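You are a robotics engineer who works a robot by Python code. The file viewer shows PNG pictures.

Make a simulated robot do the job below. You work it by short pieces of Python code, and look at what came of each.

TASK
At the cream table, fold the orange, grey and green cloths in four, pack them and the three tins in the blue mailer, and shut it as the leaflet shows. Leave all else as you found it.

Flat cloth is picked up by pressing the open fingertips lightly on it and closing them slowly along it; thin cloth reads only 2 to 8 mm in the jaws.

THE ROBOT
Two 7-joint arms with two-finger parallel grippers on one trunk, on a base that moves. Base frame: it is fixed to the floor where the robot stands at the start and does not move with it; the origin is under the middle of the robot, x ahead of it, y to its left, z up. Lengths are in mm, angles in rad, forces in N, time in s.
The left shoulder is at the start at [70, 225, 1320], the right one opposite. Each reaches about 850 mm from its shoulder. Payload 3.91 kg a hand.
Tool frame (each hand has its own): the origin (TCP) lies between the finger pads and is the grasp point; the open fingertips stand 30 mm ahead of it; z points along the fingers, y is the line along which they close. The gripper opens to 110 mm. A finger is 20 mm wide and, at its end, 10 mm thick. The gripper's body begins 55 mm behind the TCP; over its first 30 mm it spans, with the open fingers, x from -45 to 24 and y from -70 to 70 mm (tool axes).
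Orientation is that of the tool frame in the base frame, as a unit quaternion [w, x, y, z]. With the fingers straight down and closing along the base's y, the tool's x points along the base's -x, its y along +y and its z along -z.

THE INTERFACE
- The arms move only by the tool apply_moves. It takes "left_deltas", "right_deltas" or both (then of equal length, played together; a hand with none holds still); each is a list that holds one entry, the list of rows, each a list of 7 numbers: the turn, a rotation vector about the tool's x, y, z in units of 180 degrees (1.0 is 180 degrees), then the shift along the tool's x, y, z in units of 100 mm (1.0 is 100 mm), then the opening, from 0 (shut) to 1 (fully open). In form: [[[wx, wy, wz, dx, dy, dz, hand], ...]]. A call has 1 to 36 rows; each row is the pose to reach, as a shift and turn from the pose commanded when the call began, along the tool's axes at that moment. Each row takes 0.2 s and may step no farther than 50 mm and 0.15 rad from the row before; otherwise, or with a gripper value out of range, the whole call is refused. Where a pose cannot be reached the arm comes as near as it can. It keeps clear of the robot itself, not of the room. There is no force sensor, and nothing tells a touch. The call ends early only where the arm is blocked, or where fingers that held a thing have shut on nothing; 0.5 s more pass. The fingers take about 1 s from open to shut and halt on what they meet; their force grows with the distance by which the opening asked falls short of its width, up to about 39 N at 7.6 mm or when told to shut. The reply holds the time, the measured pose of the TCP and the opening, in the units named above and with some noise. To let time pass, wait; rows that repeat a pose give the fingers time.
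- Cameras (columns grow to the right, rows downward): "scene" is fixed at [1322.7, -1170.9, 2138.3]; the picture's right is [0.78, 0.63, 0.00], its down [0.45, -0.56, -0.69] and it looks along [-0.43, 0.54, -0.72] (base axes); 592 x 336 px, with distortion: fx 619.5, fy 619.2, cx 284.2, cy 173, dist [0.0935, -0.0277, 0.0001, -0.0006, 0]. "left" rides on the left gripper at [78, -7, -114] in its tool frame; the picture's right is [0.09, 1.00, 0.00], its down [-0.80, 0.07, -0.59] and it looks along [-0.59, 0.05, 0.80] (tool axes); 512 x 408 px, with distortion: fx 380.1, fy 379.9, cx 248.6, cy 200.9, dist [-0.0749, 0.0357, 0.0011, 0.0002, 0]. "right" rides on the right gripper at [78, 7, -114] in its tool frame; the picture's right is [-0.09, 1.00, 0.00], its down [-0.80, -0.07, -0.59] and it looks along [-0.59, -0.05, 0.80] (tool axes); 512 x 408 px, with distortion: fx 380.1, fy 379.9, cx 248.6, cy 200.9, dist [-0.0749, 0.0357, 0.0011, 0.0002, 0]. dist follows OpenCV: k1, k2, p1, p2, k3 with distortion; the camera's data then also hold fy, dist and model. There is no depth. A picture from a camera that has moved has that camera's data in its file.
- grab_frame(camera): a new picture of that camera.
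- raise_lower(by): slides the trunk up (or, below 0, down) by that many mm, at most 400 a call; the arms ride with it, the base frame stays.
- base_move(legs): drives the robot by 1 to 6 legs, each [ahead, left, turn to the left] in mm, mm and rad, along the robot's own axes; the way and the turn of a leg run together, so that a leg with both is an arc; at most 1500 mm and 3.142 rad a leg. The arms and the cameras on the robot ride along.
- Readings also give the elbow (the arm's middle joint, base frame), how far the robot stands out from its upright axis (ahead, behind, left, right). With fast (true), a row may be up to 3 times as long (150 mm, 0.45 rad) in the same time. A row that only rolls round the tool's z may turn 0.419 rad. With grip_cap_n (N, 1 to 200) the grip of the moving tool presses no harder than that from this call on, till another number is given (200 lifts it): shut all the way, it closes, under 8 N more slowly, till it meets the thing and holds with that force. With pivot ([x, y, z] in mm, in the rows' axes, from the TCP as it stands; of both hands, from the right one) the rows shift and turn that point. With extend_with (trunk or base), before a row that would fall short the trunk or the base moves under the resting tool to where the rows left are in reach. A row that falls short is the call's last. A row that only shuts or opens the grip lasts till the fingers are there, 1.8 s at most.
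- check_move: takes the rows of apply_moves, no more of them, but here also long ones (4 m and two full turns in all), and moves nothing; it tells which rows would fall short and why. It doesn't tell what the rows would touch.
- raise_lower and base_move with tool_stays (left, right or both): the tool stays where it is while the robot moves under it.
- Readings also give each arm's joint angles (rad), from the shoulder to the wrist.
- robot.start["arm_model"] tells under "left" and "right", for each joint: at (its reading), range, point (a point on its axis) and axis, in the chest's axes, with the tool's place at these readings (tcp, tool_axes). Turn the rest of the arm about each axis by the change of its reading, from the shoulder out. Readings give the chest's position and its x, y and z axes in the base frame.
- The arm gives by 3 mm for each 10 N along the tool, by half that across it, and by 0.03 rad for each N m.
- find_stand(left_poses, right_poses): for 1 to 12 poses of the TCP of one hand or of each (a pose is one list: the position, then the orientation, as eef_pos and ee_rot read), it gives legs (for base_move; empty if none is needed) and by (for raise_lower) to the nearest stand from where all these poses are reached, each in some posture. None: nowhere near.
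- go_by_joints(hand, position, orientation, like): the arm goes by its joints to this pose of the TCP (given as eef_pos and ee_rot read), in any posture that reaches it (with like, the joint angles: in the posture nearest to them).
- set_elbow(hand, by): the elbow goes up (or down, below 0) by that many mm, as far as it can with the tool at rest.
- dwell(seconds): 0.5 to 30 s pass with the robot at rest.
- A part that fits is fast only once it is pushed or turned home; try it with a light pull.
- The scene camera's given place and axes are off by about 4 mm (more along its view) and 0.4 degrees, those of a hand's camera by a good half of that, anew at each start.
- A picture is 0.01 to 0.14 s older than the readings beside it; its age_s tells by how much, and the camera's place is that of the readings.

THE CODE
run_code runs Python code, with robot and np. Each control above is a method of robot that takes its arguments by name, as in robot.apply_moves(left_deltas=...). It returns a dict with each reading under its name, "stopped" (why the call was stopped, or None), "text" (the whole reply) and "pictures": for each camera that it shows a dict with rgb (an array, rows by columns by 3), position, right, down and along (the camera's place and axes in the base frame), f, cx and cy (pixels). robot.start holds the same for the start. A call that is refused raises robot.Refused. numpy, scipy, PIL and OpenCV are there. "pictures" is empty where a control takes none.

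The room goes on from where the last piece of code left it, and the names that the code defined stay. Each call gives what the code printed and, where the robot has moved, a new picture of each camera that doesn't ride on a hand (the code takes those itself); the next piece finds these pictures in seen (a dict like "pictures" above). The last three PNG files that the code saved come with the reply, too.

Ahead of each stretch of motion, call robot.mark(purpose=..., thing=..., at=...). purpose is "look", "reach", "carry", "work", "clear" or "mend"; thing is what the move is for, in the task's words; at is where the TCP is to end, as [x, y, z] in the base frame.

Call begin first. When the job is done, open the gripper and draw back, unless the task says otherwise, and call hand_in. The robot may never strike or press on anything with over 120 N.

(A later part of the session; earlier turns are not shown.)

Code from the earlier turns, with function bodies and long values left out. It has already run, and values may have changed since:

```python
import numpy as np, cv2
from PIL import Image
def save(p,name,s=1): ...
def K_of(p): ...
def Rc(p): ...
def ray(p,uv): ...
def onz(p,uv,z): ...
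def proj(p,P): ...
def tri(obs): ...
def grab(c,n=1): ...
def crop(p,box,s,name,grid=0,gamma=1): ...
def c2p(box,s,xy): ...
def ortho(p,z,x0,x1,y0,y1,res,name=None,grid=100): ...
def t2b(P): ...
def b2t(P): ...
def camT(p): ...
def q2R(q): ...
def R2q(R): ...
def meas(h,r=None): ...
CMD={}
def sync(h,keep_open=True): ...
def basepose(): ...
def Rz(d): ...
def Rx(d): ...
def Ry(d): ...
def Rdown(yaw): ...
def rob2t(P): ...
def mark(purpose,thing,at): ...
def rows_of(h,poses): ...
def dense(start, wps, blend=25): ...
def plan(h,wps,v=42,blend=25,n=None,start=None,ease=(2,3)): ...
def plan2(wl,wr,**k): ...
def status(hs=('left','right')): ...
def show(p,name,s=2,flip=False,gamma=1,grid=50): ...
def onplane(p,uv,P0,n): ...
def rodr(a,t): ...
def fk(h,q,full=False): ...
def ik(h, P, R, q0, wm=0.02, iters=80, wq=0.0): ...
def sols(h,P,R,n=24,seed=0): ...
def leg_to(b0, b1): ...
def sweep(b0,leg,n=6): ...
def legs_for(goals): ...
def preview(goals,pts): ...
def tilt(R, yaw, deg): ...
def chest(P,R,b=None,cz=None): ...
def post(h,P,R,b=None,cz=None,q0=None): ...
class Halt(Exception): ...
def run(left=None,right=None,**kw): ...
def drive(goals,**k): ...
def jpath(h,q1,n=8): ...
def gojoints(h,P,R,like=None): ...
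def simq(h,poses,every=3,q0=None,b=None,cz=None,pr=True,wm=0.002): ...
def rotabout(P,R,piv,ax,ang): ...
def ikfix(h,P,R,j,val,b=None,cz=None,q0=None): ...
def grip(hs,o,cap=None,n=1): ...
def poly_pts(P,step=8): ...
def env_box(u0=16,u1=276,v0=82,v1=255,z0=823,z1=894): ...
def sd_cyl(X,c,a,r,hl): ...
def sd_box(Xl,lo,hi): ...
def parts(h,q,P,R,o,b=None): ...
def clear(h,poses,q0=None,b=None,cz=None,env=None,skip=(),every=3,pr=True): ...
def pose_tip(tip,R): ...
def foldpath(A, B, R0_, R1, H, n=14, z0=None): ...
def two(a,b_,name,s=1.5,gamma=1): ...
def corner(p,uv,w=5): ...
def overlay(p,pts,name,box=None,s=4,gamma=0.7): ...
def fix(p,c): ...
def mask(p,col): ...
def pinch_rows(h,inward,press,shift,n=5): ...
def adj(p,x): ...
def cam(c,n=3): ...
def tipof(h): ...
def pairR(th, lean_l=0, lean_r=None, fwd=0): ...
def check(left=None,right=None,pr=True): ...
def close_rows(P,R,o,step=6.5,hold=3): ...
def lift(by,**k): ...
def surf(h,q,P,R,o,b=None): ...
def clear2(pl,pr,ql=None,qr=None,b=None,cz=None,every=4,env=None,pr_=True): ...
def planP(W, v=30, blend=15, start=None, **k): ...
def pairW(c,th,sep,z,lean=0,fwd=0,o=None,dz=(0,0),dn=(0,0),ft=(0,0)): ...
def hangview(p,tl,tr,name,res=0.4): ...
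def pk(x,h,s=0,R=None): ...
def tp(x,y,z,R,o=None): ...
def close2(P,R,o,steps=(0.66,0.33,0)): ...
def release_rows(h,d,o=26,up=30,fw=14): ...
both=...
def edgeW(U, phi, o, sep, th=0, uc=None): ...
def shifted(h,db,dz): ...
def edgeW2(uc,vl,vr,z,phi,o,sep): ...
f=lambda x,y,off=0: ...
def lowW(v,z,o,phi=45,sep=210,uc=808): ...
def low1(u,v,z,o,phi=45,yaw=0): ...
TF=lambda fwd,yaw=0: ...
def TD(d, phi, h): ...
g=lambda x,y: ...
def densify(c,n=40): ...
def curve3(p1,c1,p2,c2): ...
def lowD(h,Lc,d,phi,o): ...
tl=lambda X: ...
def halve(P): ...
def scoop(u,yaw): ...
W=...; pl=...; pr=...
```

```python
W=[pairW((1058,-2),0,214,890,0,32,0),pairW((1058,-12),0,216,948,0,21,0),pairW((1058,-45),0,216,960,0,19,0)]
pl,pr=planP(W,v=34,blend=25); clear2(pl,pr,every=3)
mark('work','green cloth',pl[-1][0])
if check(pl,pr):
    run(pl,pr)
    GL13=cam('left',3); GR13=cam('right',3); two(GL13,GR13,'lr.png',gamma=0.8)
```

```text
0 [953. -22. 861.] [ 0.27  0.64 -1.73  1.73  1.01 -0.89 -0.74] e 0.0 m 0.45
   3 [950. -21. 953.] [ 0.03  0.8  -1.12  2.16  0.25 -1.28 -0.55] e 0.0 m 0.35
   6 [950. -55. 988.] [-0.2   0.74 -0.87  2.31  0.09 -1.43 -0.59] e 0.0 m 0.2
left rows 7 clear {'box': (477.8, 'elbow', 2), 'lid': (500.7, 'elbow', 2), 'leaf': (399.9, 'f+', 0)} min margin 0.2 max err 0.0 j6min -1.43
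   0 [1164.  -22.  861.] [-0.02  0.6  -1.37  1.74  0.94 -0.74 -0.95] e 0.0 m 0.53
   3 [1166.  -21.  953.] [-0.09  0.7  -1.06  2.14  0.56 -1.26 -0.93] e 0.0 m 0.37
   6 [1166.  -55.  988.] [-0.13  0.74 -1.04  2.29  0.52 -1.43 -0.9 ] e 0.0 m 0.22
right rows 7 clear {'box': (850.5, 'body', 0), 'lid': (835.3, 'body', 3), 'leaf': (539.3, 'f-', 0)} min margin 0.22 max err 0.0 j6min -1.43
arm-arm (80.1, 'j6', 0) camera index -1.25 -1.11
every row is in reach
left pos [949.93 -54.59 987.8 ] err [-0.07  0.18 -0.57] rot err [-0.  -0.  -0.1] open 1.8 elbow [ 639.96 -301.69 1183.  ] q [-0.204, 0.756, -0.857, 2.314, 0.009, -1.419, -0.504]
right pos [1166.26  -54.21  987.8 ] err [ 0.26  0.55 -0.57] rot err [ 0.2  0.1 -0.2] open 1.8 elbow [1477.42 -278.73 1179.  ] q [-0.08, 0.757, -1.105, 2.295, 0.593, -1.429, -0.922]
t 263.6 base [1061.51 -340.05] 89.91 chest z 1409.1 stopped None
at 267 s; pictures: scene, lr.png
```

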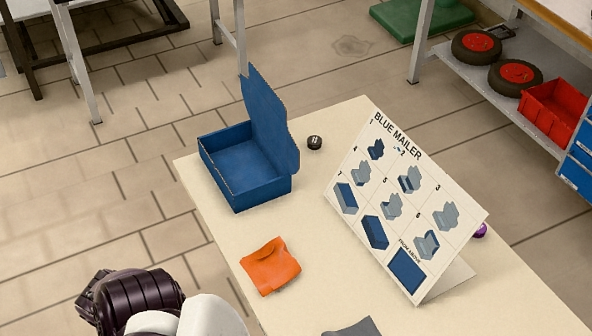

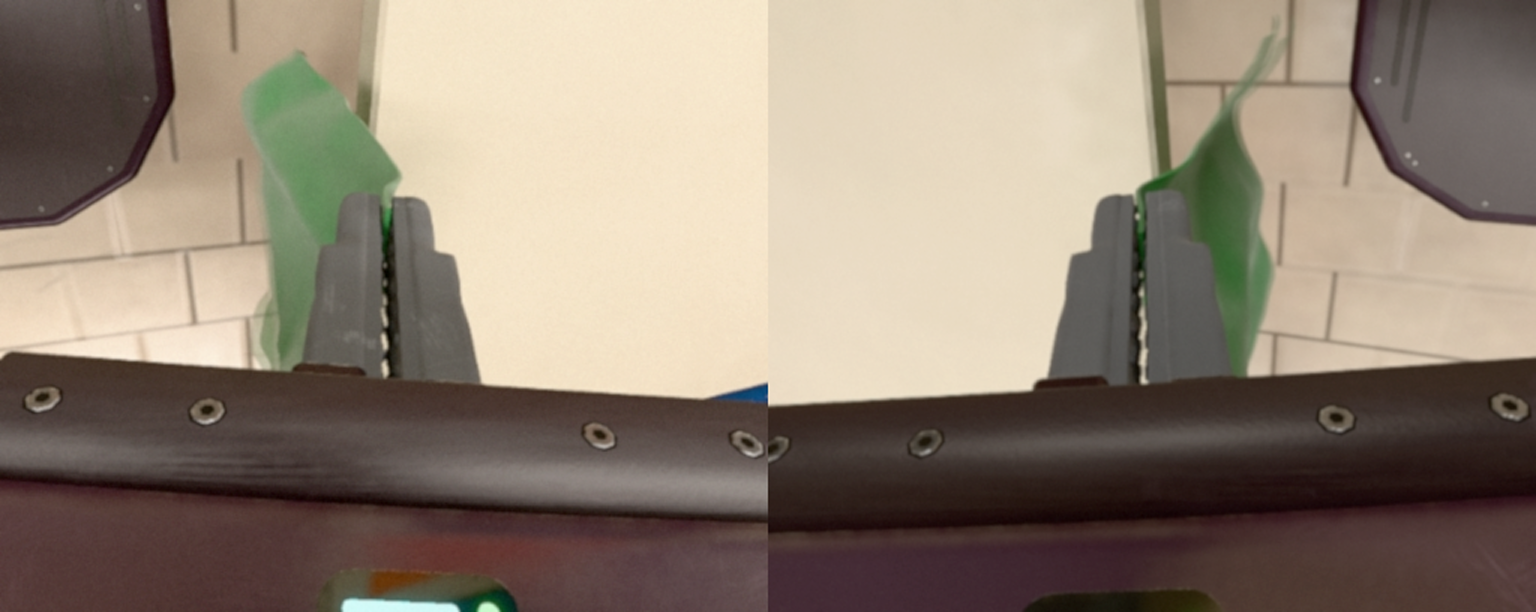

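```python
GL14=cam('left',1); GR14=cam('right',1)
a=overlay(GL14,[[930,-45,720],[930,-45,840]],None,(120,0,330,270),3,0.8); b_=overlay(GR14,[[1186,-45,720],[1186,-45,840]],None,(190,0,400,270),3,0.8)
Image.fromarray(np.hstack([a,b_])).save('z.png')
```

```text
at 267 s; pictures: z.png
```

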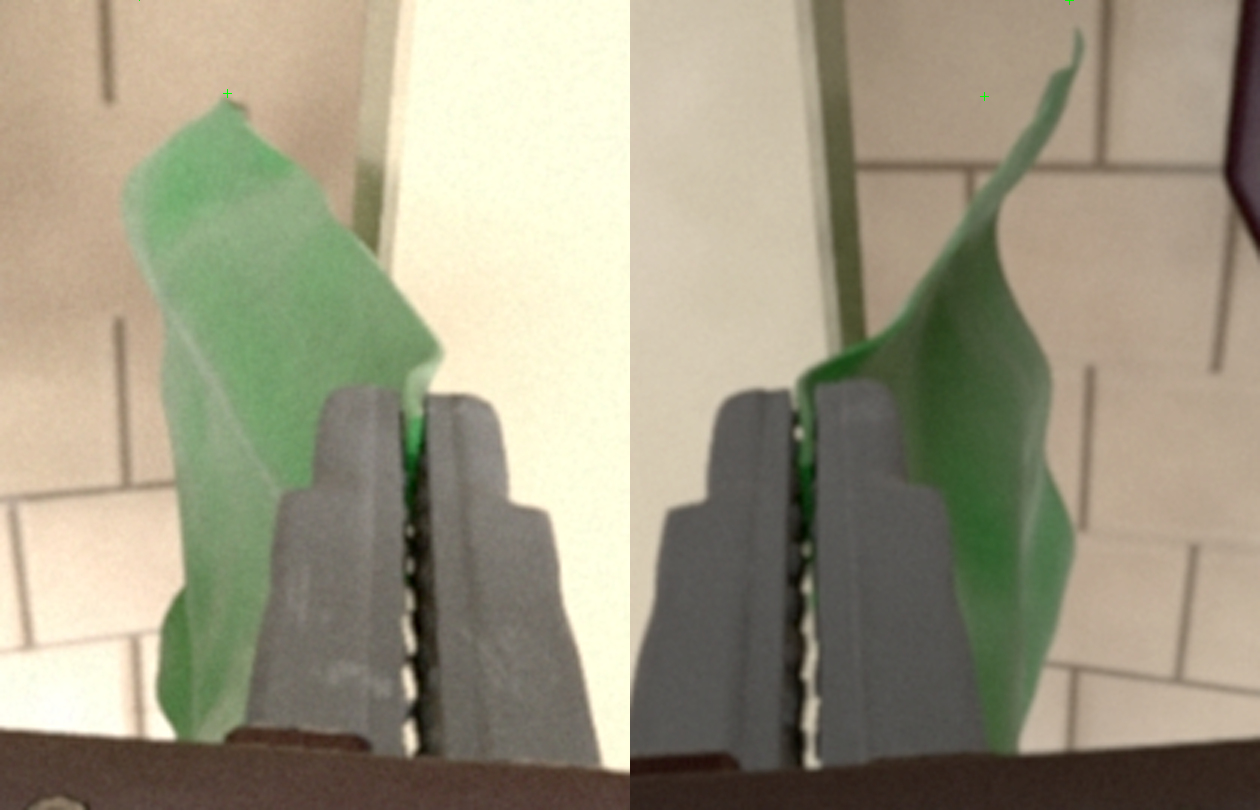

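```python
for uv in [(267,117),(246,87),(230,70),(216,53),(201,37),(195,32),(161,62),(174,105)]:
    print(uv,[np.round(onz(GL14,uv,z)[:2]) for z in (940,900,860,820,780,750,725)])
for uv in [(339,10),(330,25),(310,68),(290,108),(329,125),(338,180)]:
    print(uv,[np.round(onz(GR14,uv,z)[:2]) for z in (940,900,860,820,780,750,725)])
```

```text
(267, 117) [array([945., -33.]), array([964., -15.]), array([984.,   3.]), array([1003.,   21.]), array([1022.,   39.]), array([1037.,   53.]), array([1049.,   64.])]
(246, 87) [array([930., -44.]), array([946., -30.]), array([961., -15.]), array([976.,   0.]), array([992.,  15.]), array([1003.,   26.]), array([1013.,   36.])]
(230, 70) [array([923., -52.]), array([936., -39.]), array([949., -27.]), array([963., -14.]), array([976.,  -1.]), array([986.,   9.]), array([994.,  17.])]
(216, 53) [array([916., -59.]), array([927., -47.]), array([938., -36.]), array([950., -25.]), array([961., -14.]), array([970.,  -6.]), array([977.,   1.])]
(201, 37) [array([909., -65.]), array([919., -55.]), array([929., -46.]), array([939., -36.]), array([949., -27.]), array([956., -20.]), array([962., -14.])]
(195, 32) [array([908., -67.]), array([917., -58.]), array([926., -50.]), array([935., -41.]), array([945., -32.]), array([952., -25.]), array([958., -20.])]
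(161, 62) [array([919., -81.]), array([931., -75.]), array([943., -70.]), array([956., -65.]), array([968., -59.]), array([977., -55.]), array([985., -52.])]
(174, 105) [array([937., -76.]), array([954., -69.]), array([971., -63.]), array([988., -56.]), array([1005.,  -50.]), array([1018.,  -45.]), array([1029.,  -41.])]
(339, 10) [array([1217.,  -78.]), array([1209.,  -72.]), array([1202.,  -67.]), array([1195.,  -62.]), array([1188.,  -56.]), array([1182.,  -52.]), array([1178.,  -49.])]
(330, 25) [array([1211.,  -75.]), array([1203.,  -68.]), array([1194.,  -62.]), array([1186.,  -56.]), array([1177.,  -50.]), array([1171.,  -45.]), array([1165.,  -41.])]
(310, 68) [array([1195.,  -67.]), array([1182.,  -59.]), array([1169.,  -51.]), array([1156.,  -42.]), array([1143.,  -34.]), array([1134.,  -28.]), array([1126.,  -23.])]
(290, 108) [array([1177.,  -58.]), array([1159.,  -48.]), array([1142.,  -37.]), array([1124.,  -26.]), array([1107.,  -16.]), array([1094.,   -8.]), array([1083.,   -1.])]
(329, 125) [array([1170.,  -75.]), array([1151.,  -69.]), array([1131.,  -63.]), array([1112.,  -57.]), array([1093.,  -51.]), array([1078.,  -47.]), array([1066.,  -43.])]
(338, 180) [array([1142.,  -81.]), array([1115.,  -76.]), array([1089.,  -71.]), array([1062.,  -67.]), array([1035.,  -62.]), array([1015.,  -58.]), array([999., -55.])]
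at 267 s; pictures: none, as the robot has not moved
```

```python
W=[pairW((1058,60),0,217,935,0,16,0),pairW((1058,170),0,217,925,0,12,0),pairW((1058,245),0,217,930,0,12,0)]
a1,b1=planP(W,v=30,blend=25)
W=[pairW((1058,195),0,217,920,0,10,0),pairW((1058,140),0,217,895,0,8,0)]
a2,b2=planP(W,v=26,blend=20,start=(a1[-1],b1[-1]))
pl=a1+a2; pr=b1+b2; clear2(pl,pr,every=4)
mark('work','green cloth',pl[-1][0])
if check(pl,pr):
    run(pl,pr)
    L=cam('left',3); R_=cam('right',3); two(L,R_,'lr.png',gamma=0.8); both(L,R_,822,890,1230,0,260,'o.png',res=0.5)
```

```text
0 [950. -43. 986.] [-0.25  0.67 -0.76  2.28 -0.01 -1.43 -0.59] e 0.0 m 0.23
   4 [950.  68. 963.] [-0.15  0.23 -0.43  1.95 -0.15 -1.48 -0.94] e 0.0 m 0.53
   8 [949. 188. 956.] [ 0.2   0.02 -0.29  1.51 -0.21 -1.49 -1.07] e 0.0 m 0.42
   12 [949. 230. 958.] [ 0.34 -0.01 -0.26  1.33 -0.22 -1.46 -1.09] e 0.0 m 0.39
   16 [950. 153. 933.] [ 0.12  0.03 -0.29  1.54 -0.23 -1.5  -1.05] e 0.0 m 0.43
   18 [950. 136. 925.] [ 0.07  0.04 -0.3   1.57 -0.23 -1.5  -1.04] e 0.0 m 0.44
left rows 19 clear {'box': (534.1, 'elbow', 0), 'lid': (526.8, 'cam', 11), 'leaf': (243.3, 'f+', 11)} min margin 0.23 max err 0.0 j6min -1.5
   0 [1166.  -43.  986.] [-0.17  0.67 -0.97  2.26  0.58 -1.43 -1.03] e 0.0 m 0.25
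   4 [1166.   68.  963.] [-0.14  0.21 -0.55  1.93  0.39 -1.47 -1.38] e 0.0 m 0.53
   8 [1166.  188.  956.] [ 0.19 -0.02 -0.35  1.5   0.26 -1.49 -1.48] e 0.0 m 0.38
   12 [1166.  230.  958.] [ 0.33 -0.07 -0.3   1.32  0.22 -1.46 -1.48] e 0.0 m 0.33
   16 [1166.  153.  933.] [ 0.11 -0.01 -0.36  1.53  0.24 -1.5  -1.45] e 0.0 m 0.39
   18 [1166.  136.  925.] [ 0.06  0.01 -0.37  1.57  0.24 -1.49 -1.44] e 0.0 m 0.41
right rows 19 clear {'box': (849.1, 'body', 18), 'lid': (793.8, 'j6', 11), 'leaf': (419.6, 'body', 11)} min margin 0.25 max err 0.0 j6min -1.5
arm-arm (91.0, 'j6', 0) camera index -1.26 -1.18
every row is in reach
left pos [950.14 136.56 924.3 ] err [ 0.64  0.74 -0.41] rot err [ 0.   0.2 -0.2] open 1.8 elbow [ 826.83 -229.58 1111.  ] q [0.066, 0.045, -0.3, 1.588, -0.264, -1.501, -1.007]
right pos [1166.63  136.35  924.5 ] err [ 0.13  0.53 -0.21] rot err [0.2 0.  0.1] open 1.8 elbow [1283.16 -234.62 1111.  ] q [0.054, 0.021, -0.374, 1.592, 0.194, -1.496, -1.391]
t 271.8 base [1061.51 -340.05] 89.91 chest z 1409.1 stopped None
at 272 s; pictures: scene, lr.png, o.png
```

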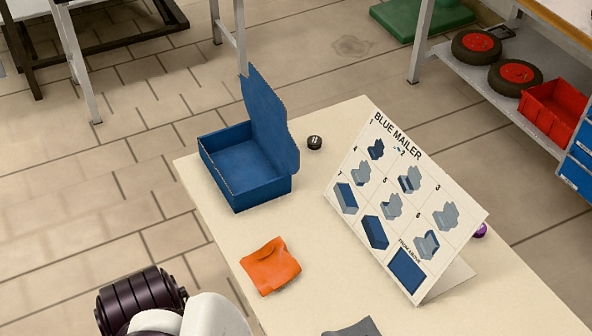

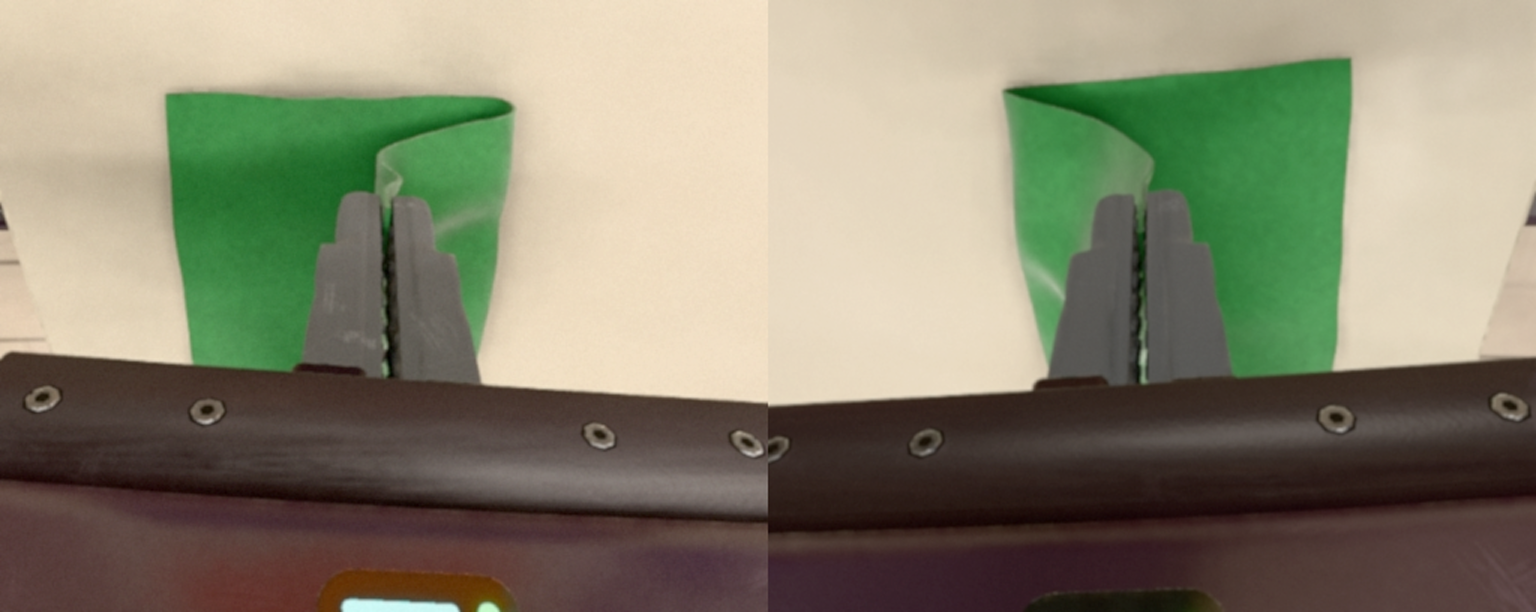

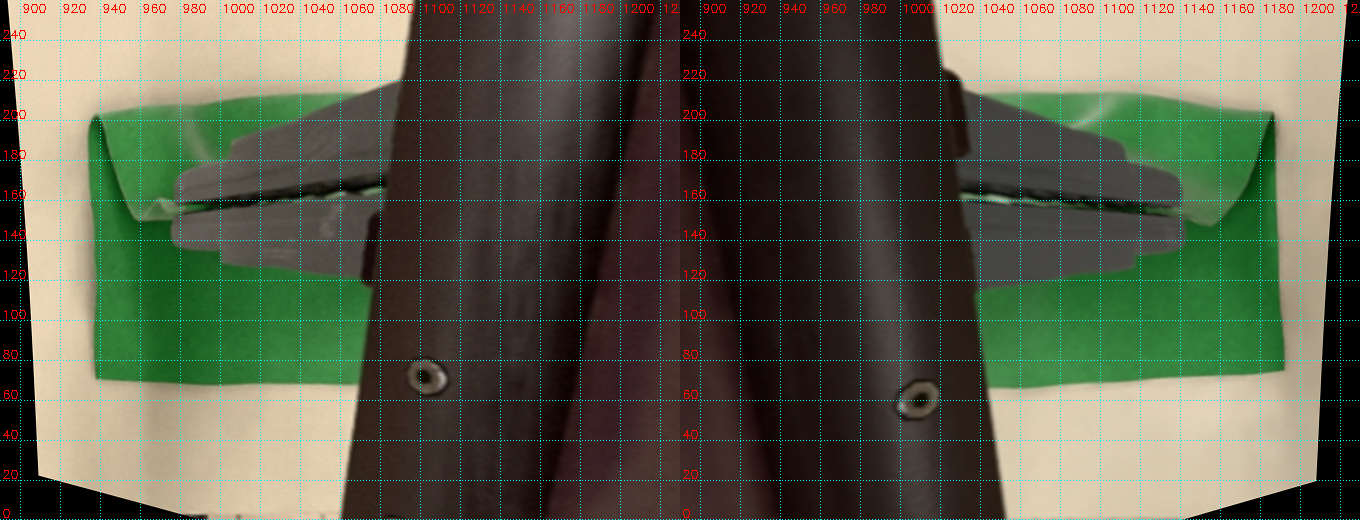

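```python
W=[pairW((1061,108),0,217,862,0,14,0),pairW((1063,92.5),0,217,834,0,20,0,dn=(-0.5,1))]
pl,pr=planP(W,v=24,blend=12)
mark('work','green cloth',pl[-1][0])
if check(pl,pr):
    run(pl,pr)
    L=cam('left',3); R_=cam('right',3); two(L,R_,'lr.png',gamma=0.8); both(L,R_,822,890,1230,0,260,'o.png',res=0.5)
```

```text
every row is in reach
left pos [954.56  81.96 861.4 ] err [ 0.06  0.22 -0.79] rot err [-0.   0.2 -0.1] open 1.8 elbow [ 753.44 -273.61 1119.  ] q [-0.073, 0.312, -0.627, 1.649, 0.04, -1.129, -0.916]
right pos [1172.22   83.27  861.9 ] err [ 0.72  0.03 -0.29] rot err [-0.1  0.1  0. ] open 1.8 elbow [1305.26 -308.02 1111.  ] q [-0.192, 0.099, -0.447, 1.644, 0.318, -1.093, -1.421]
t 274.2 base [1061.51 -340.05] 89.91 chest z 1408.3 stopped None
at 274 s; pictures: scene, lr.png, o.png
```

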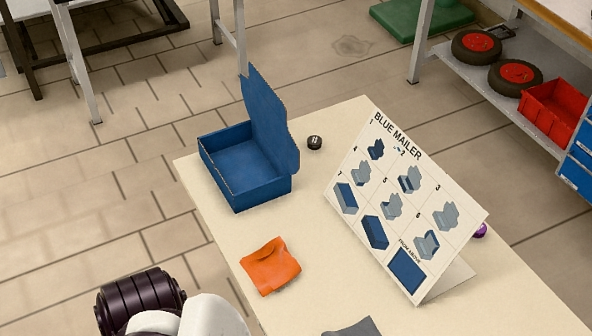

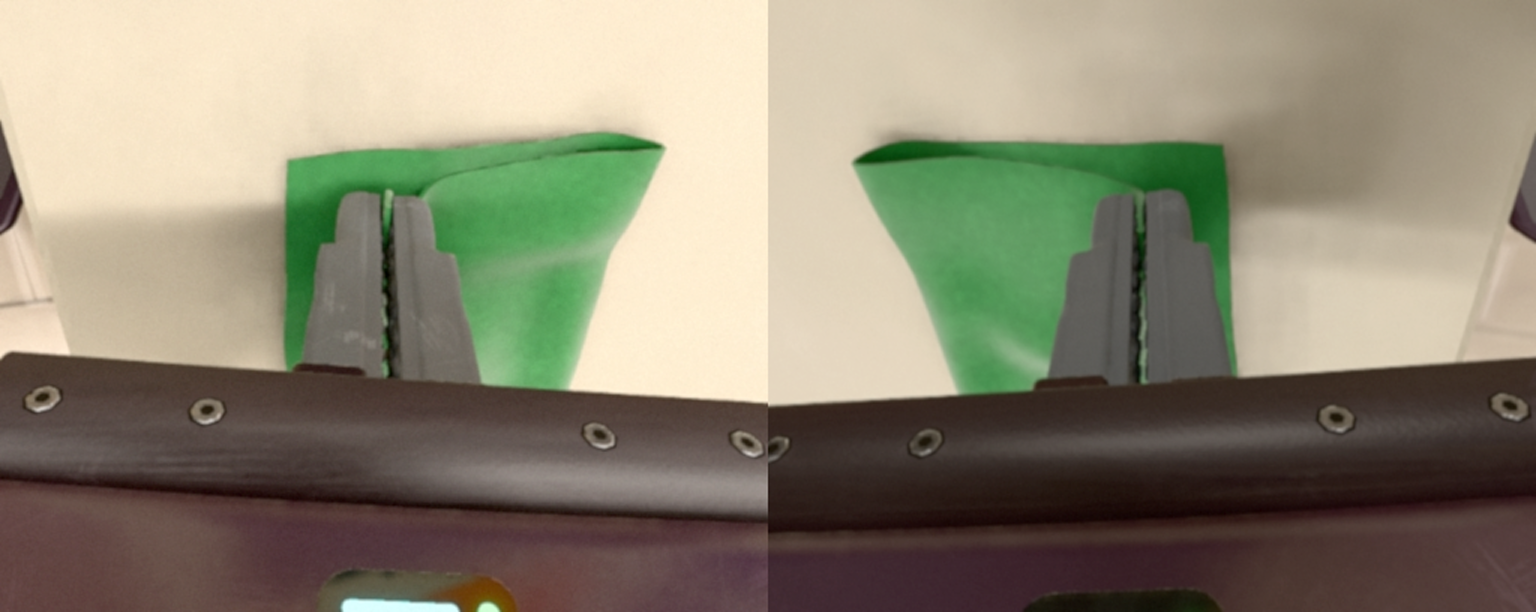

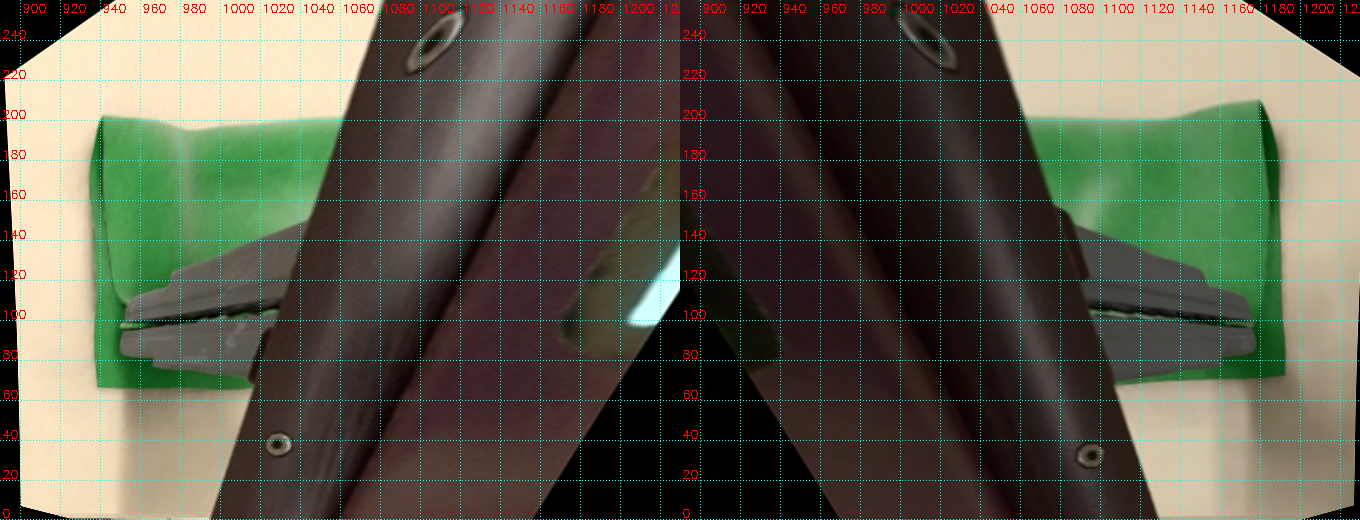

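```python
w0=pairW((1063,91),0,219,834,0,20,0,dn=(-1,1.5)); w1=pairW((1063,91),0,219,834,0,20,24,dn=(-1,1.5))
a1=[w0[0],w1[0]]; b1=[w0[1],w1[1]]
a2,b2=planP([pairW((1063,62),0,219,840,0,20,26),pairW((1063,58),0,219,868,0,15,36)],v=22,blend=8,start=(a1[-1],b1[-1]))
a3=plan('left',[tp(1000,85,900,TF(8,-35),70),tp(1064,132,895,Rdown(-90),96)],start=a2[-1],v=40)
b3=plan('right',[tp(1215,50,900,TF(18,180),50),tp(1290,30,935,TF(25,180),80)],start=b2[-1],v=30)
pl=a1+a2+a3; pr=b1+b2+b3
clear2(pl,pr,every=5)
mark('clear','green cloth',pl[-1][0])
if check(pl,pr):
    run(pl,pr)
    L=cam('left',3); R_=cam('right',3); two(L,R_,'lr.png',gamma=0.8); both(L,R_,823,890,1230,0,260,'o.png',res=0.5)
```

```text
0 [954.  80. 862.] [-0.08  0.31 -0.62  1.65  0.03 -1.13 -0.91] e 0.0 m 0.71
   5 [954.  51. 891.] [-0.16  0.31 -0.56  1.8  -0.03 -1.27 -0.91] e 0.0 m 0.71
   10 [985.  71. 919.] [-0.05  0.15 -0.47  1.74 -0.32 -1.46 -1.17] e 0.0 m 0.55
   15 [1031.  106.  927.] [ 0.14 -0.04 -0.39  1.49 -0.63 -1.56 -1.62] e 0.0 m 0.36
   20 [1064.  132.  925.] [ 0.32 -0.14 -0.38  1.22 -0.79 -1.58 -1.94] e 0.0 m 0.27
left rows 21 clear {'box': (555.3, 'elbow', 3), 'lid': (565.1, 'cam', 0), 'leaf': (314.0, 'f+', 1)} min margin 0.27 max err 0.0 j6min -1.58
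   0 [1172.   82.  862.] [-0.19  0.1  -0.45  1.63  0.31 -1.09 -1.41] e 0.0 m 0.5
   5 [1172.   51.  891.] [-0.24  0.16 -0.49  1.79  0.34 -1.24 -1.39] e 0.0 m 0.56
   10 [1247.   31.  943.] [-0.48  0.14 -0.21  2.08  0.17 -1.22 -1.48] e 0.0 m 0.44
   15 [1290.   17.  962.] [-0.6   0.01  0.03  2.18 -0.1  -1.14 -1.49] e 0.0 m 0.33
   20 [1290.   17.  962.] [-0.6   0.05  0.03  2.18 -0.13 -1.14 -1.43] e 0.0 m 0.33
right rows 21 clear {'box': (850.4, 'j6', 1), 'lid': (816.0, 'body', 0), 'leaf': (468.7, 'body', 0)} min margin 0.33 max err 0.0 j6min -1.28
arm-arm (97.4, 'j6', 6) camera index -1.26 -0.96
every row is in reach
left pos [1064.17  131.77  924.8 ] err [ 0.17 -0.23 -0.2 ] rot err [-0.1  0.1 -0.1] open 95.9 elbow [ 882.53 -158.43 1134.  ] q [0.319, -0.136, -0.37, 1.23, -0.843, -1.58, -1.904]
right pos [1290.71   17.2   961.2 ] err [ 0.71 -0.12 -0.99] rot err [ 0.  -0.1  0.1] open 79.8 elbow [1272.74 -425.76 1153.  ] q [-0.616, -0.04, 0.035, 2.19, -0.024, -1.134, -1.604]
t 279.8 base [1061.51 -340.05] 89.91 chest z 1408.8 stopped None
at 280 s; pictures: scene, lr.png, o.png
```

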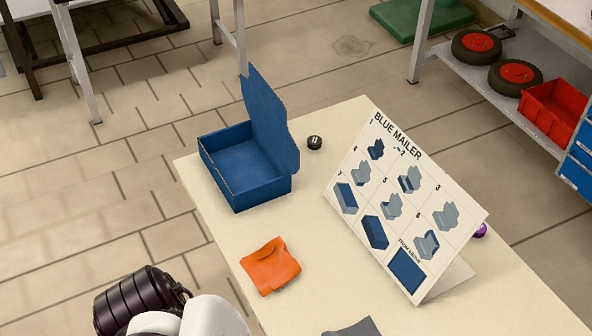

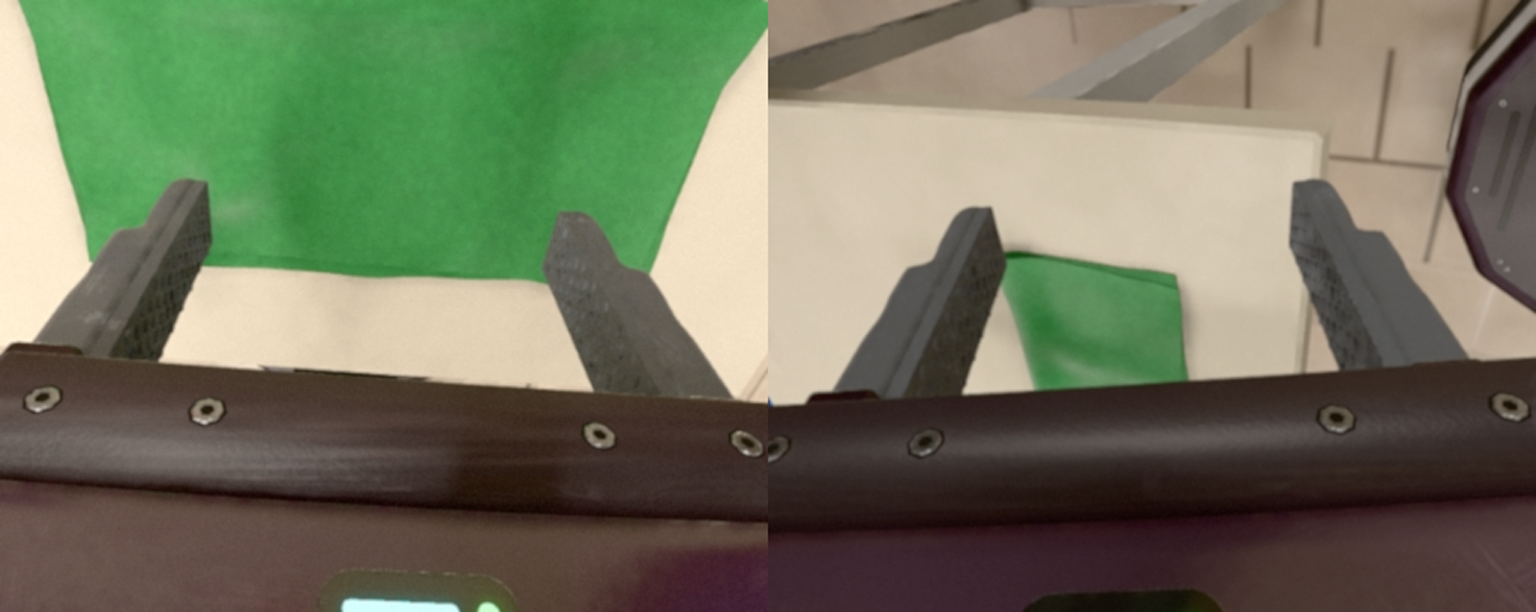

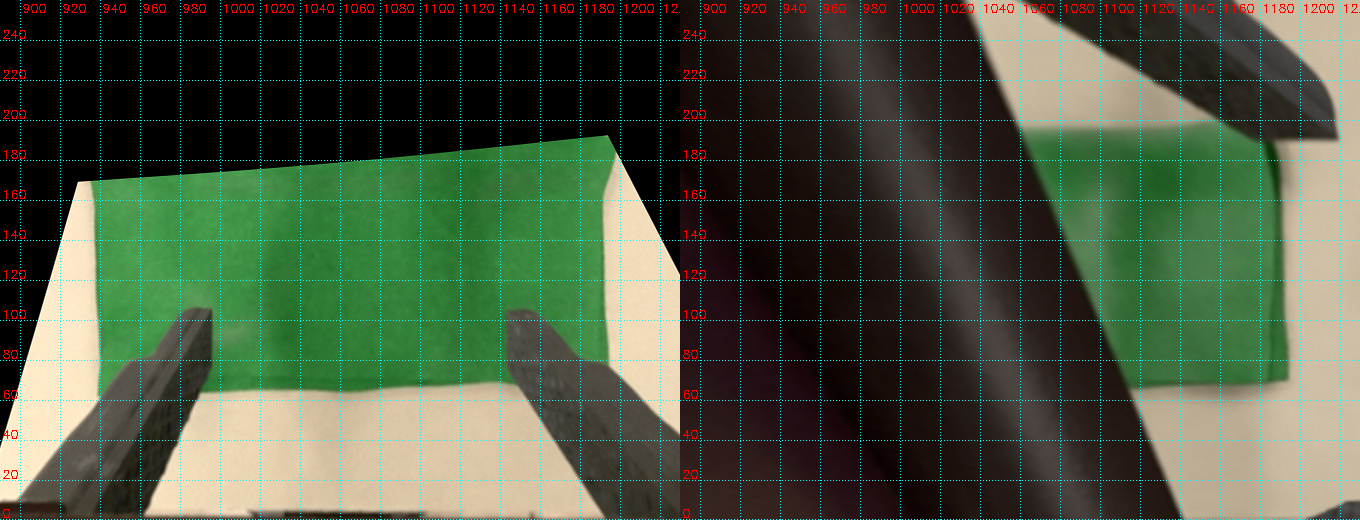

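```python
a1=plan('left',[tp(1065,128,832,Rdown(-88.5),96),tp(1065,128,821.3,Rdown(-88.5),96)],v=24,blend=2)
a2=plan('left',[tp(1046,146,821.3,Rdown(-45),96),tp(1027,146,821.3,Rdown(0),96),tp(1025,104,821.3,Rdown(0),96)],v=34,blend=12,start=a1[-1])
a3=plan('left',[tp(1025,102,850,Rdown(0),96),tp(1025,20,875,TF(25),96),low1(1025,-38,812,90)],v=38,blend=14,start=a2[-1])
clear2(a1+a2+a3,[CMD['right']],every=6)
mark('work','green cloth',a2[-1][0])
if check(a1+a2+a3):
    run(a1+a2); mark('reach','green cloth',a3[-1][0]); run(a3)
    L=cam('left'); show(L,'l.png',2,gamma=0.8); ortho(L,823,900,1140,-60,280,0.4,'o.png',grid=20)
```

```text
0 [1064.  132.  917.] [ 0.34 -0.12 -0.4   1.19 -0.82 -1.54 -1.9 ] e 0.0 m 0.28
   6 [1064.  129.  851.] [ 0.4  -0.06 -0.57  0.98 -0.66 -1.3  -1.87] e 0.0 m 0.34
   12 [1046.  146.  851.] [ 0.35 -0.09 -0.48  1.01 -0.38 -1.35 -1.52] e 0.0 m 0.31
   18 [1029.  146.  851.] [ 0.28 -0.11 -0.42  1.07 -0.07 -1.38 -1.14] e 0.0 m 0.29
   24 [1025.   61.  890.] [-0.01  0.15 -0.69  1.63  0.06 -1.38 -0.93] e 0.0 m 0.55
   30 [1025.  -27.  865.] [ 0.42  0.37 -2.    1.57  1.23 -1.06 -0.74] e 0.0 m 0.24
left rows 31 clear {'box': (497.8, 'elbow', 27), 'lid': (511.3, 'elbow', 28), 'leaf': (289.5, 'cam', 15)} min margin 0.24 max err 0.0 j6min -1.54
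   0 [1290.   17.  962.] [-0.6  -0.04  0.04  2.18 -0.04 -1.15 -1.59] e 0.0 m 0.33
   6 [1290.   17.  962.] [-0.6   0.01  0.03  2.18 -0.09 -1.14 -1.5 ] e 0.0 m 0.33
   12 [1290.   17.  962.] [-0.6   0.05  0.03  2.18 -0.13 -1.14 -1.42] e 0.0 m 0.33
   18 [1290.   17.  962.] [-0.6   0.09  0.03  2.18 -0.17 -1.14 -1.35] e 0.0 m 0.34
   24 [1290.   17.  962.] [-0.6   0.12  0.02  2.18 -0.2  -1.14 -1.29] e 0.0 m 0.34
   30 [1290.   17.  962.] [-0.6   0.15  0.02  2.18 -0.23 -1.13 -1.24] e 0.0 m 0.34
right rows 31 clear {'box': (979.7, 'body', 30), 'lid': (944.5, 'body', 30), 'leaf': (620.7, 'f-', 30)} min margin 0.33 max err 0.0 j6min -1.15
arm-arm (124.1, 'body', 0) camera index -1.22 -0.83
every row is in reach
left pos [1024.42  104.11  852.1 ] err [-0.58  0.11  0.8 ] rot err [0.1 0.  0.1] open 95.9 elbow [ 862.8  -212.28 1115.  ] q [0.127, -0.065, -0.468, 1.283, 0.007, -1.422, -1.101]
t 284.6 base [1061.51 -340.05] 89.91 chest z 1408.9 stopped None
left pos [1025.38  -27.07  864.4 ] err [ 0.38  0.32 -0.63] rot err [-0.3  0.  -0.1] open 88.9 elbow [ 736.13 -203.53 1132.  ] q [0.243, 0.398, -1.763, 1.585, 1.204, -0.916, -0.906]
t 288.0 base [1061.51 -340.05] 89.91 chest z 1408.7 stopped None
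at 288 s; pictures: scene, l.png, o.png
```

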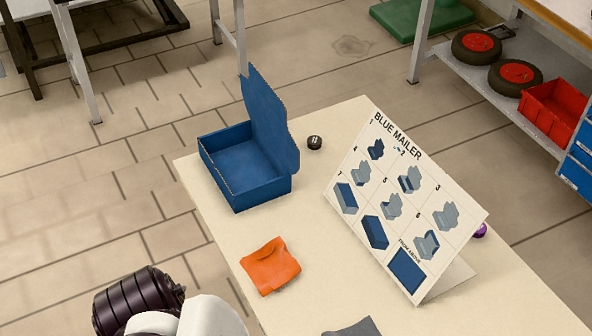

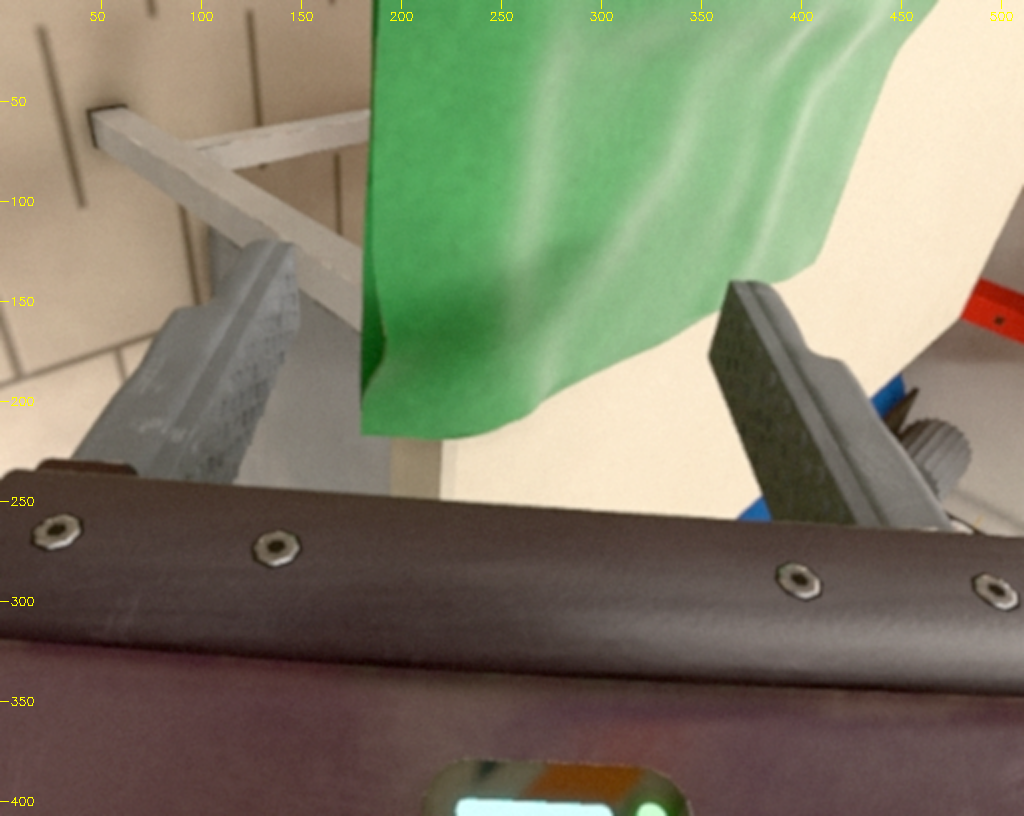

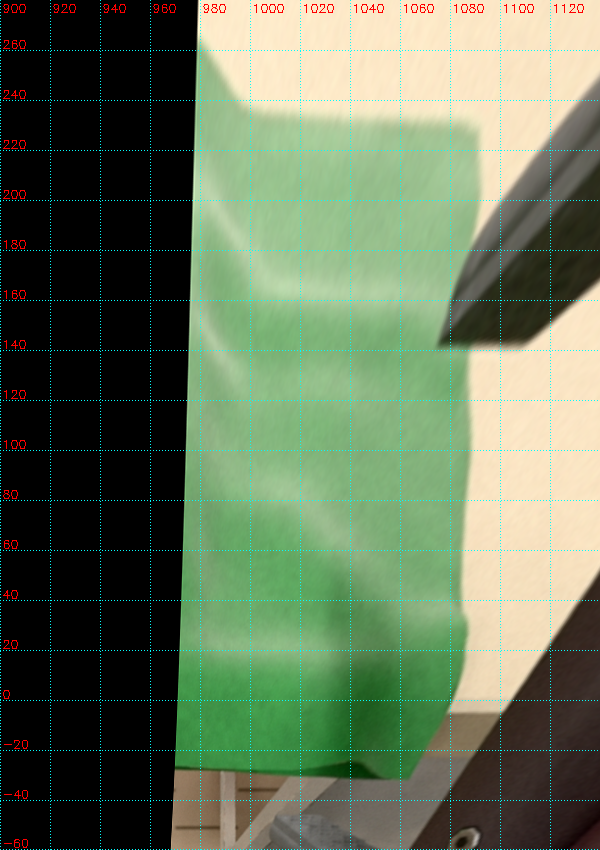

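```python
u=1024
pl=[low1(u,-28,796,84),low1(u,-15,785,76),low1(u,-6,781,72),low1(u,-5,794,62),low1(u,-5,806,48),low1(u,-5,816,34),low1(u,-4,823,18),low1(u,-2,828,0)]
mark('reach','green cloth',pl[-1][0])
if check(pl):
    run(pl); L0=cam('left',2); show(L0,'l0.png',1.5,gamma=0.8)
    o=meas('left')[2]
    if 2.2<o<5:
        pl=plan('left',[tp(u,28,878,TF(35),0),tp(u,100,930,TF(12),0),tp(u,163,892,TF(-2),0),tp(u,193,858,TF(-7),0)],v=32,blend=25)
        mark('work','green cloth',pl[-1][0]); clear('left',pl,every=4)
        if check(pl):
            run(pl); L=cam('left'); show(L,'l.png',2,gamma=0.7); ortho(L,823,900,1140,40,300,0.4,'o.png',grid=20)
```

```text
every row is in reach
left pos [1024.19  -23.45  849.5 ] err [ 0.19 -0.23  0.29] rot err [-0.3  0.  -0.1] open 2.6 elbow [ 738.37 -203.62 1132.  ] q [0.243, 0.393, -1.756, 1.531, 1.14, -0.899, -0.833]
t 289.9 base [1061.51 -340.05] 89.91 chest z 1408.9 stopped None
   0 [1024.  -17.  859.] [ 0.25  0.41 -1.72  1.58  1.1  -0.94 -0.84] e 0.0 m 0.37
   4 [1024.   59.  935.] [ 0.06  0.35 -0.93  1.82  0.24 -1.36 -0.83] e 0.0 m 0.65
   8 [1024.  159.  923.] [ 0.29 -0.13 -0.39  1.26 -0.02 -1.59 -1.14] e 0.0 m 0.27
   11 [1024.  197.  888.] [ 0.52 -0.21 -0.27  0.82 -0.05 -1.49 -1.18] e 0.0 m 0.2
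left rows 12 clear {'box': (499.7, 'elbow', 2), 'lid': (521.1, 'elbow', 2), 'leaf': (269.9, 'cam', 11)} min margin 0.2 max err 0.0 j6min -1.59
every row is in reach
left pos [1024.    196.59  887.4 ] err [ 0.   -0.06 -0.38] rot err [ 0.2 -0.2 -0.1] open 2.6 elbow [ 892.22 -106.91 1162.  ] q [0.515, -0.176, -0.265, 0.846, -0.284, -1.494, -0.97]
t 293.9 base [1061.51 -340.05] 89.91 chest z 1408.6 stopped None
at 294 s; pictures: scene, l0.png, l.png, o.png
```

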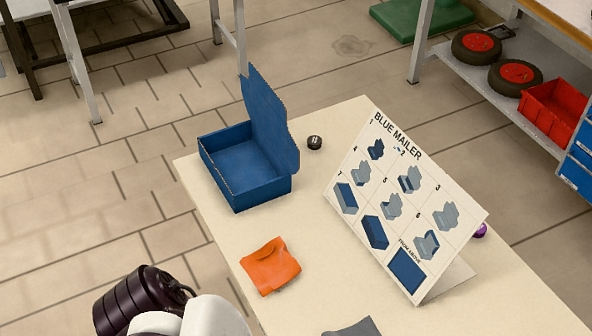

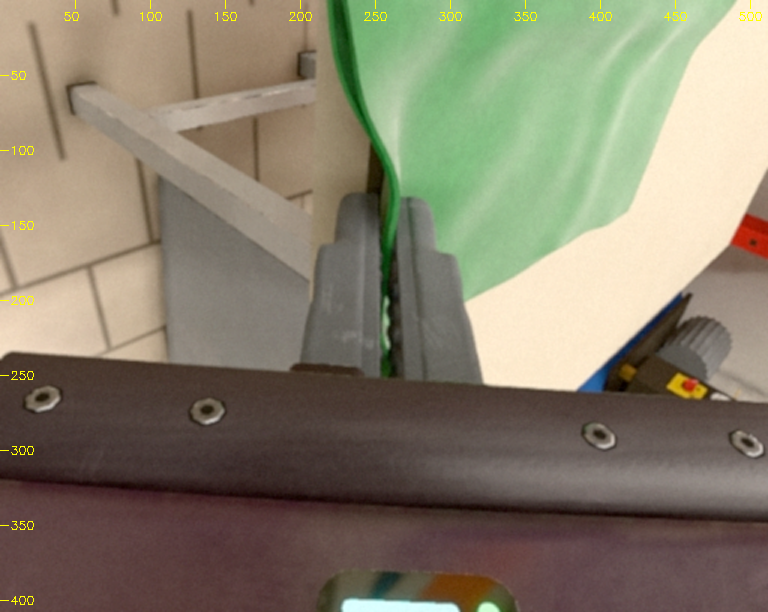

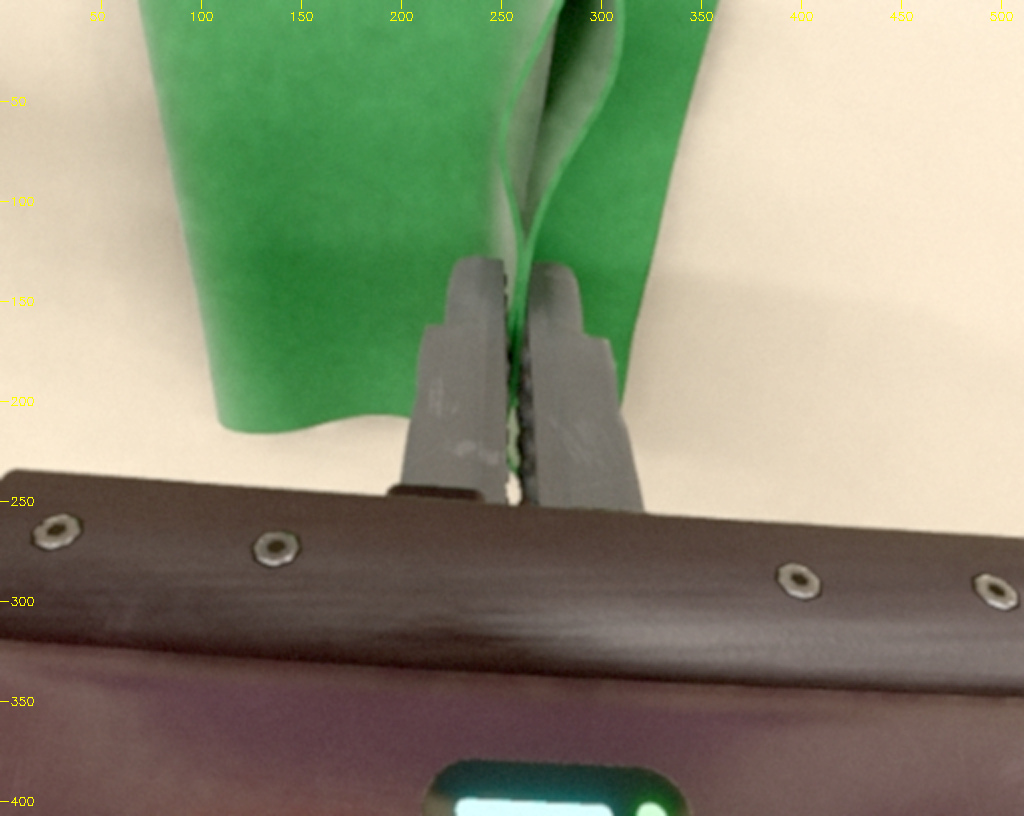

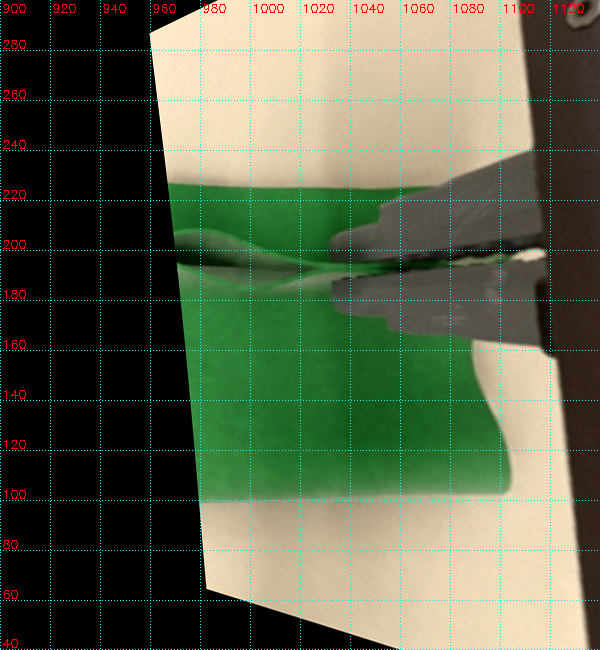

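```python
a1=[tp(u,193,849,TF(-7),0),tp(u,193.5,840,TF(-6),0),tp(u,193.5,835,TF(-6),0),tp(u,193.5,835,TF(-6),28)]
a2=plan('left',[tp(u,224,837,TF(0),30),tp(u-6,226,878,TF(2),40),tp(900,200,905,TF(4),48),tp(780,180,900,TF(4),48)],v=38,blend=10,start=a1[-1])
b2=plan('right',[tp(1150,110,920,TF(12,180),60),tp(1030,178,900,TF(4,180),48)],v=38)
b2=[CMD['right']]*(len(a2)-len(b2)+2)+b2
clear2(a2,b2,every=4)
mark('work','green cloth',a1[-1][0])
if check(a1+a2,[CMD['right']]*4+b2):
    run(a1); mark('clear','green cloth',a2[-1][0]); run(a2,b2)
    L=cam('left',3); R_=cam('right',3); two(L,R_,'lr.png',gamma=0.8)
    Image.fromarray(np.hstack([ortho(L,828,680,880,70,270,0.4,None,20),ortho(R_,828,930,1130,70,270,0.4,None,20)])).save('o.png')
```

```text
0 [1024.  210.  866.] [ 0.58 -0.17 -0.32  0.69 -0.25 -1.34 -0.97] e 0.0 m 0.23
   4 [941. 207. 926.] [ 0.35 -0.03 -0.18  1.22 -0.4  -1.51 -0.99] e 0.0 m 0.37
   8 [809. 183. 931.] [ 0.23  0.03  0.14  1.39 -0.55 -1.56 -1.17] e 0.0 m 0.44
   12 [780. 178. 930.] [ 0.22  0.05  0.22  1.4  -0.58 -1.55 -1.21] e 0.0 m 0.45
left rows 13 clear {'box': (425.0, 'cam', 10), 'lid': (363.2, 'cam', 10), 'leaf': (159.0, 'f+', 12)} min margin 0.23 max err 0.0 j6min -1.56
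   0 [1290.   17.  962.] [-0.6  -0.04  0.04  2.18 -0.04 -1.15 -1.59] e 0.0 m 0.33
   4 [1226.   57.  956.] [-0.33  0.17 -0.3   2.03  0.23 -1.34 -1.46] e 0.0 m 0.49
   8 [1109.  128.  943.] [ 0.11  0.01 -0.55  1.58  0.29 -1.53 -1.31] e 0.0 m 0.41
   12 [1030.  176.  930.] [ 0.37 -0.22 -0.54  1.12  0.25 -1.49 -1.24] e 0.0 m 0.18
right rows 13 clear {'box': (714.3, 'body', 12), 'lid': (652.3, 'j6', 12), 'leaf': (314.5, 'body', 12)} min margin 0.18 max err 0.0 j6min -1.53
arm-arm (124.2, 'j6', 12) camera index -1.24 -1.21
every row is in reach
left pos [1023.29  196.71  864.1 ] err [-0.71  0.07 -0.74] rot err [ 0.  -0.  -0.1] open 27.8 elbow [ 891.58 -100.61 1166.  ] q [0.538, -0.171, -0.295, 0.75, -0.265, -1.401, -0.972]
t 295.3 base [1061.51 -340.05] 89.91 chest z 1408.6 stopped None
left pos [779.81 177.96 930.4 ] err [-0.19  0.05  0.47] rot err [-0.2  0.1 -0. ] open 48.6 elbow [ 818.7  -187.18 1120.  ] q [0.208, 0.038, 0.225, 1.424, -0.588, -1.562, -1.21]
right pos [1030.74  176.04  929.5 ] err [ 0.74  0.14 -0.43] rot err [ 0.1  0.1 -0.1] open 46.8 elbow [1231.37 -131.82 1147.  ] q [0.422, -0.147, -0.492, 1.124, -0.508, -1.485, -0.555]
t 300.9 base [1061.51 -340.05] 89.91 chest z 1408.8 stopped None
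at 301 s; pictures: scene, lr.png, o.png
```

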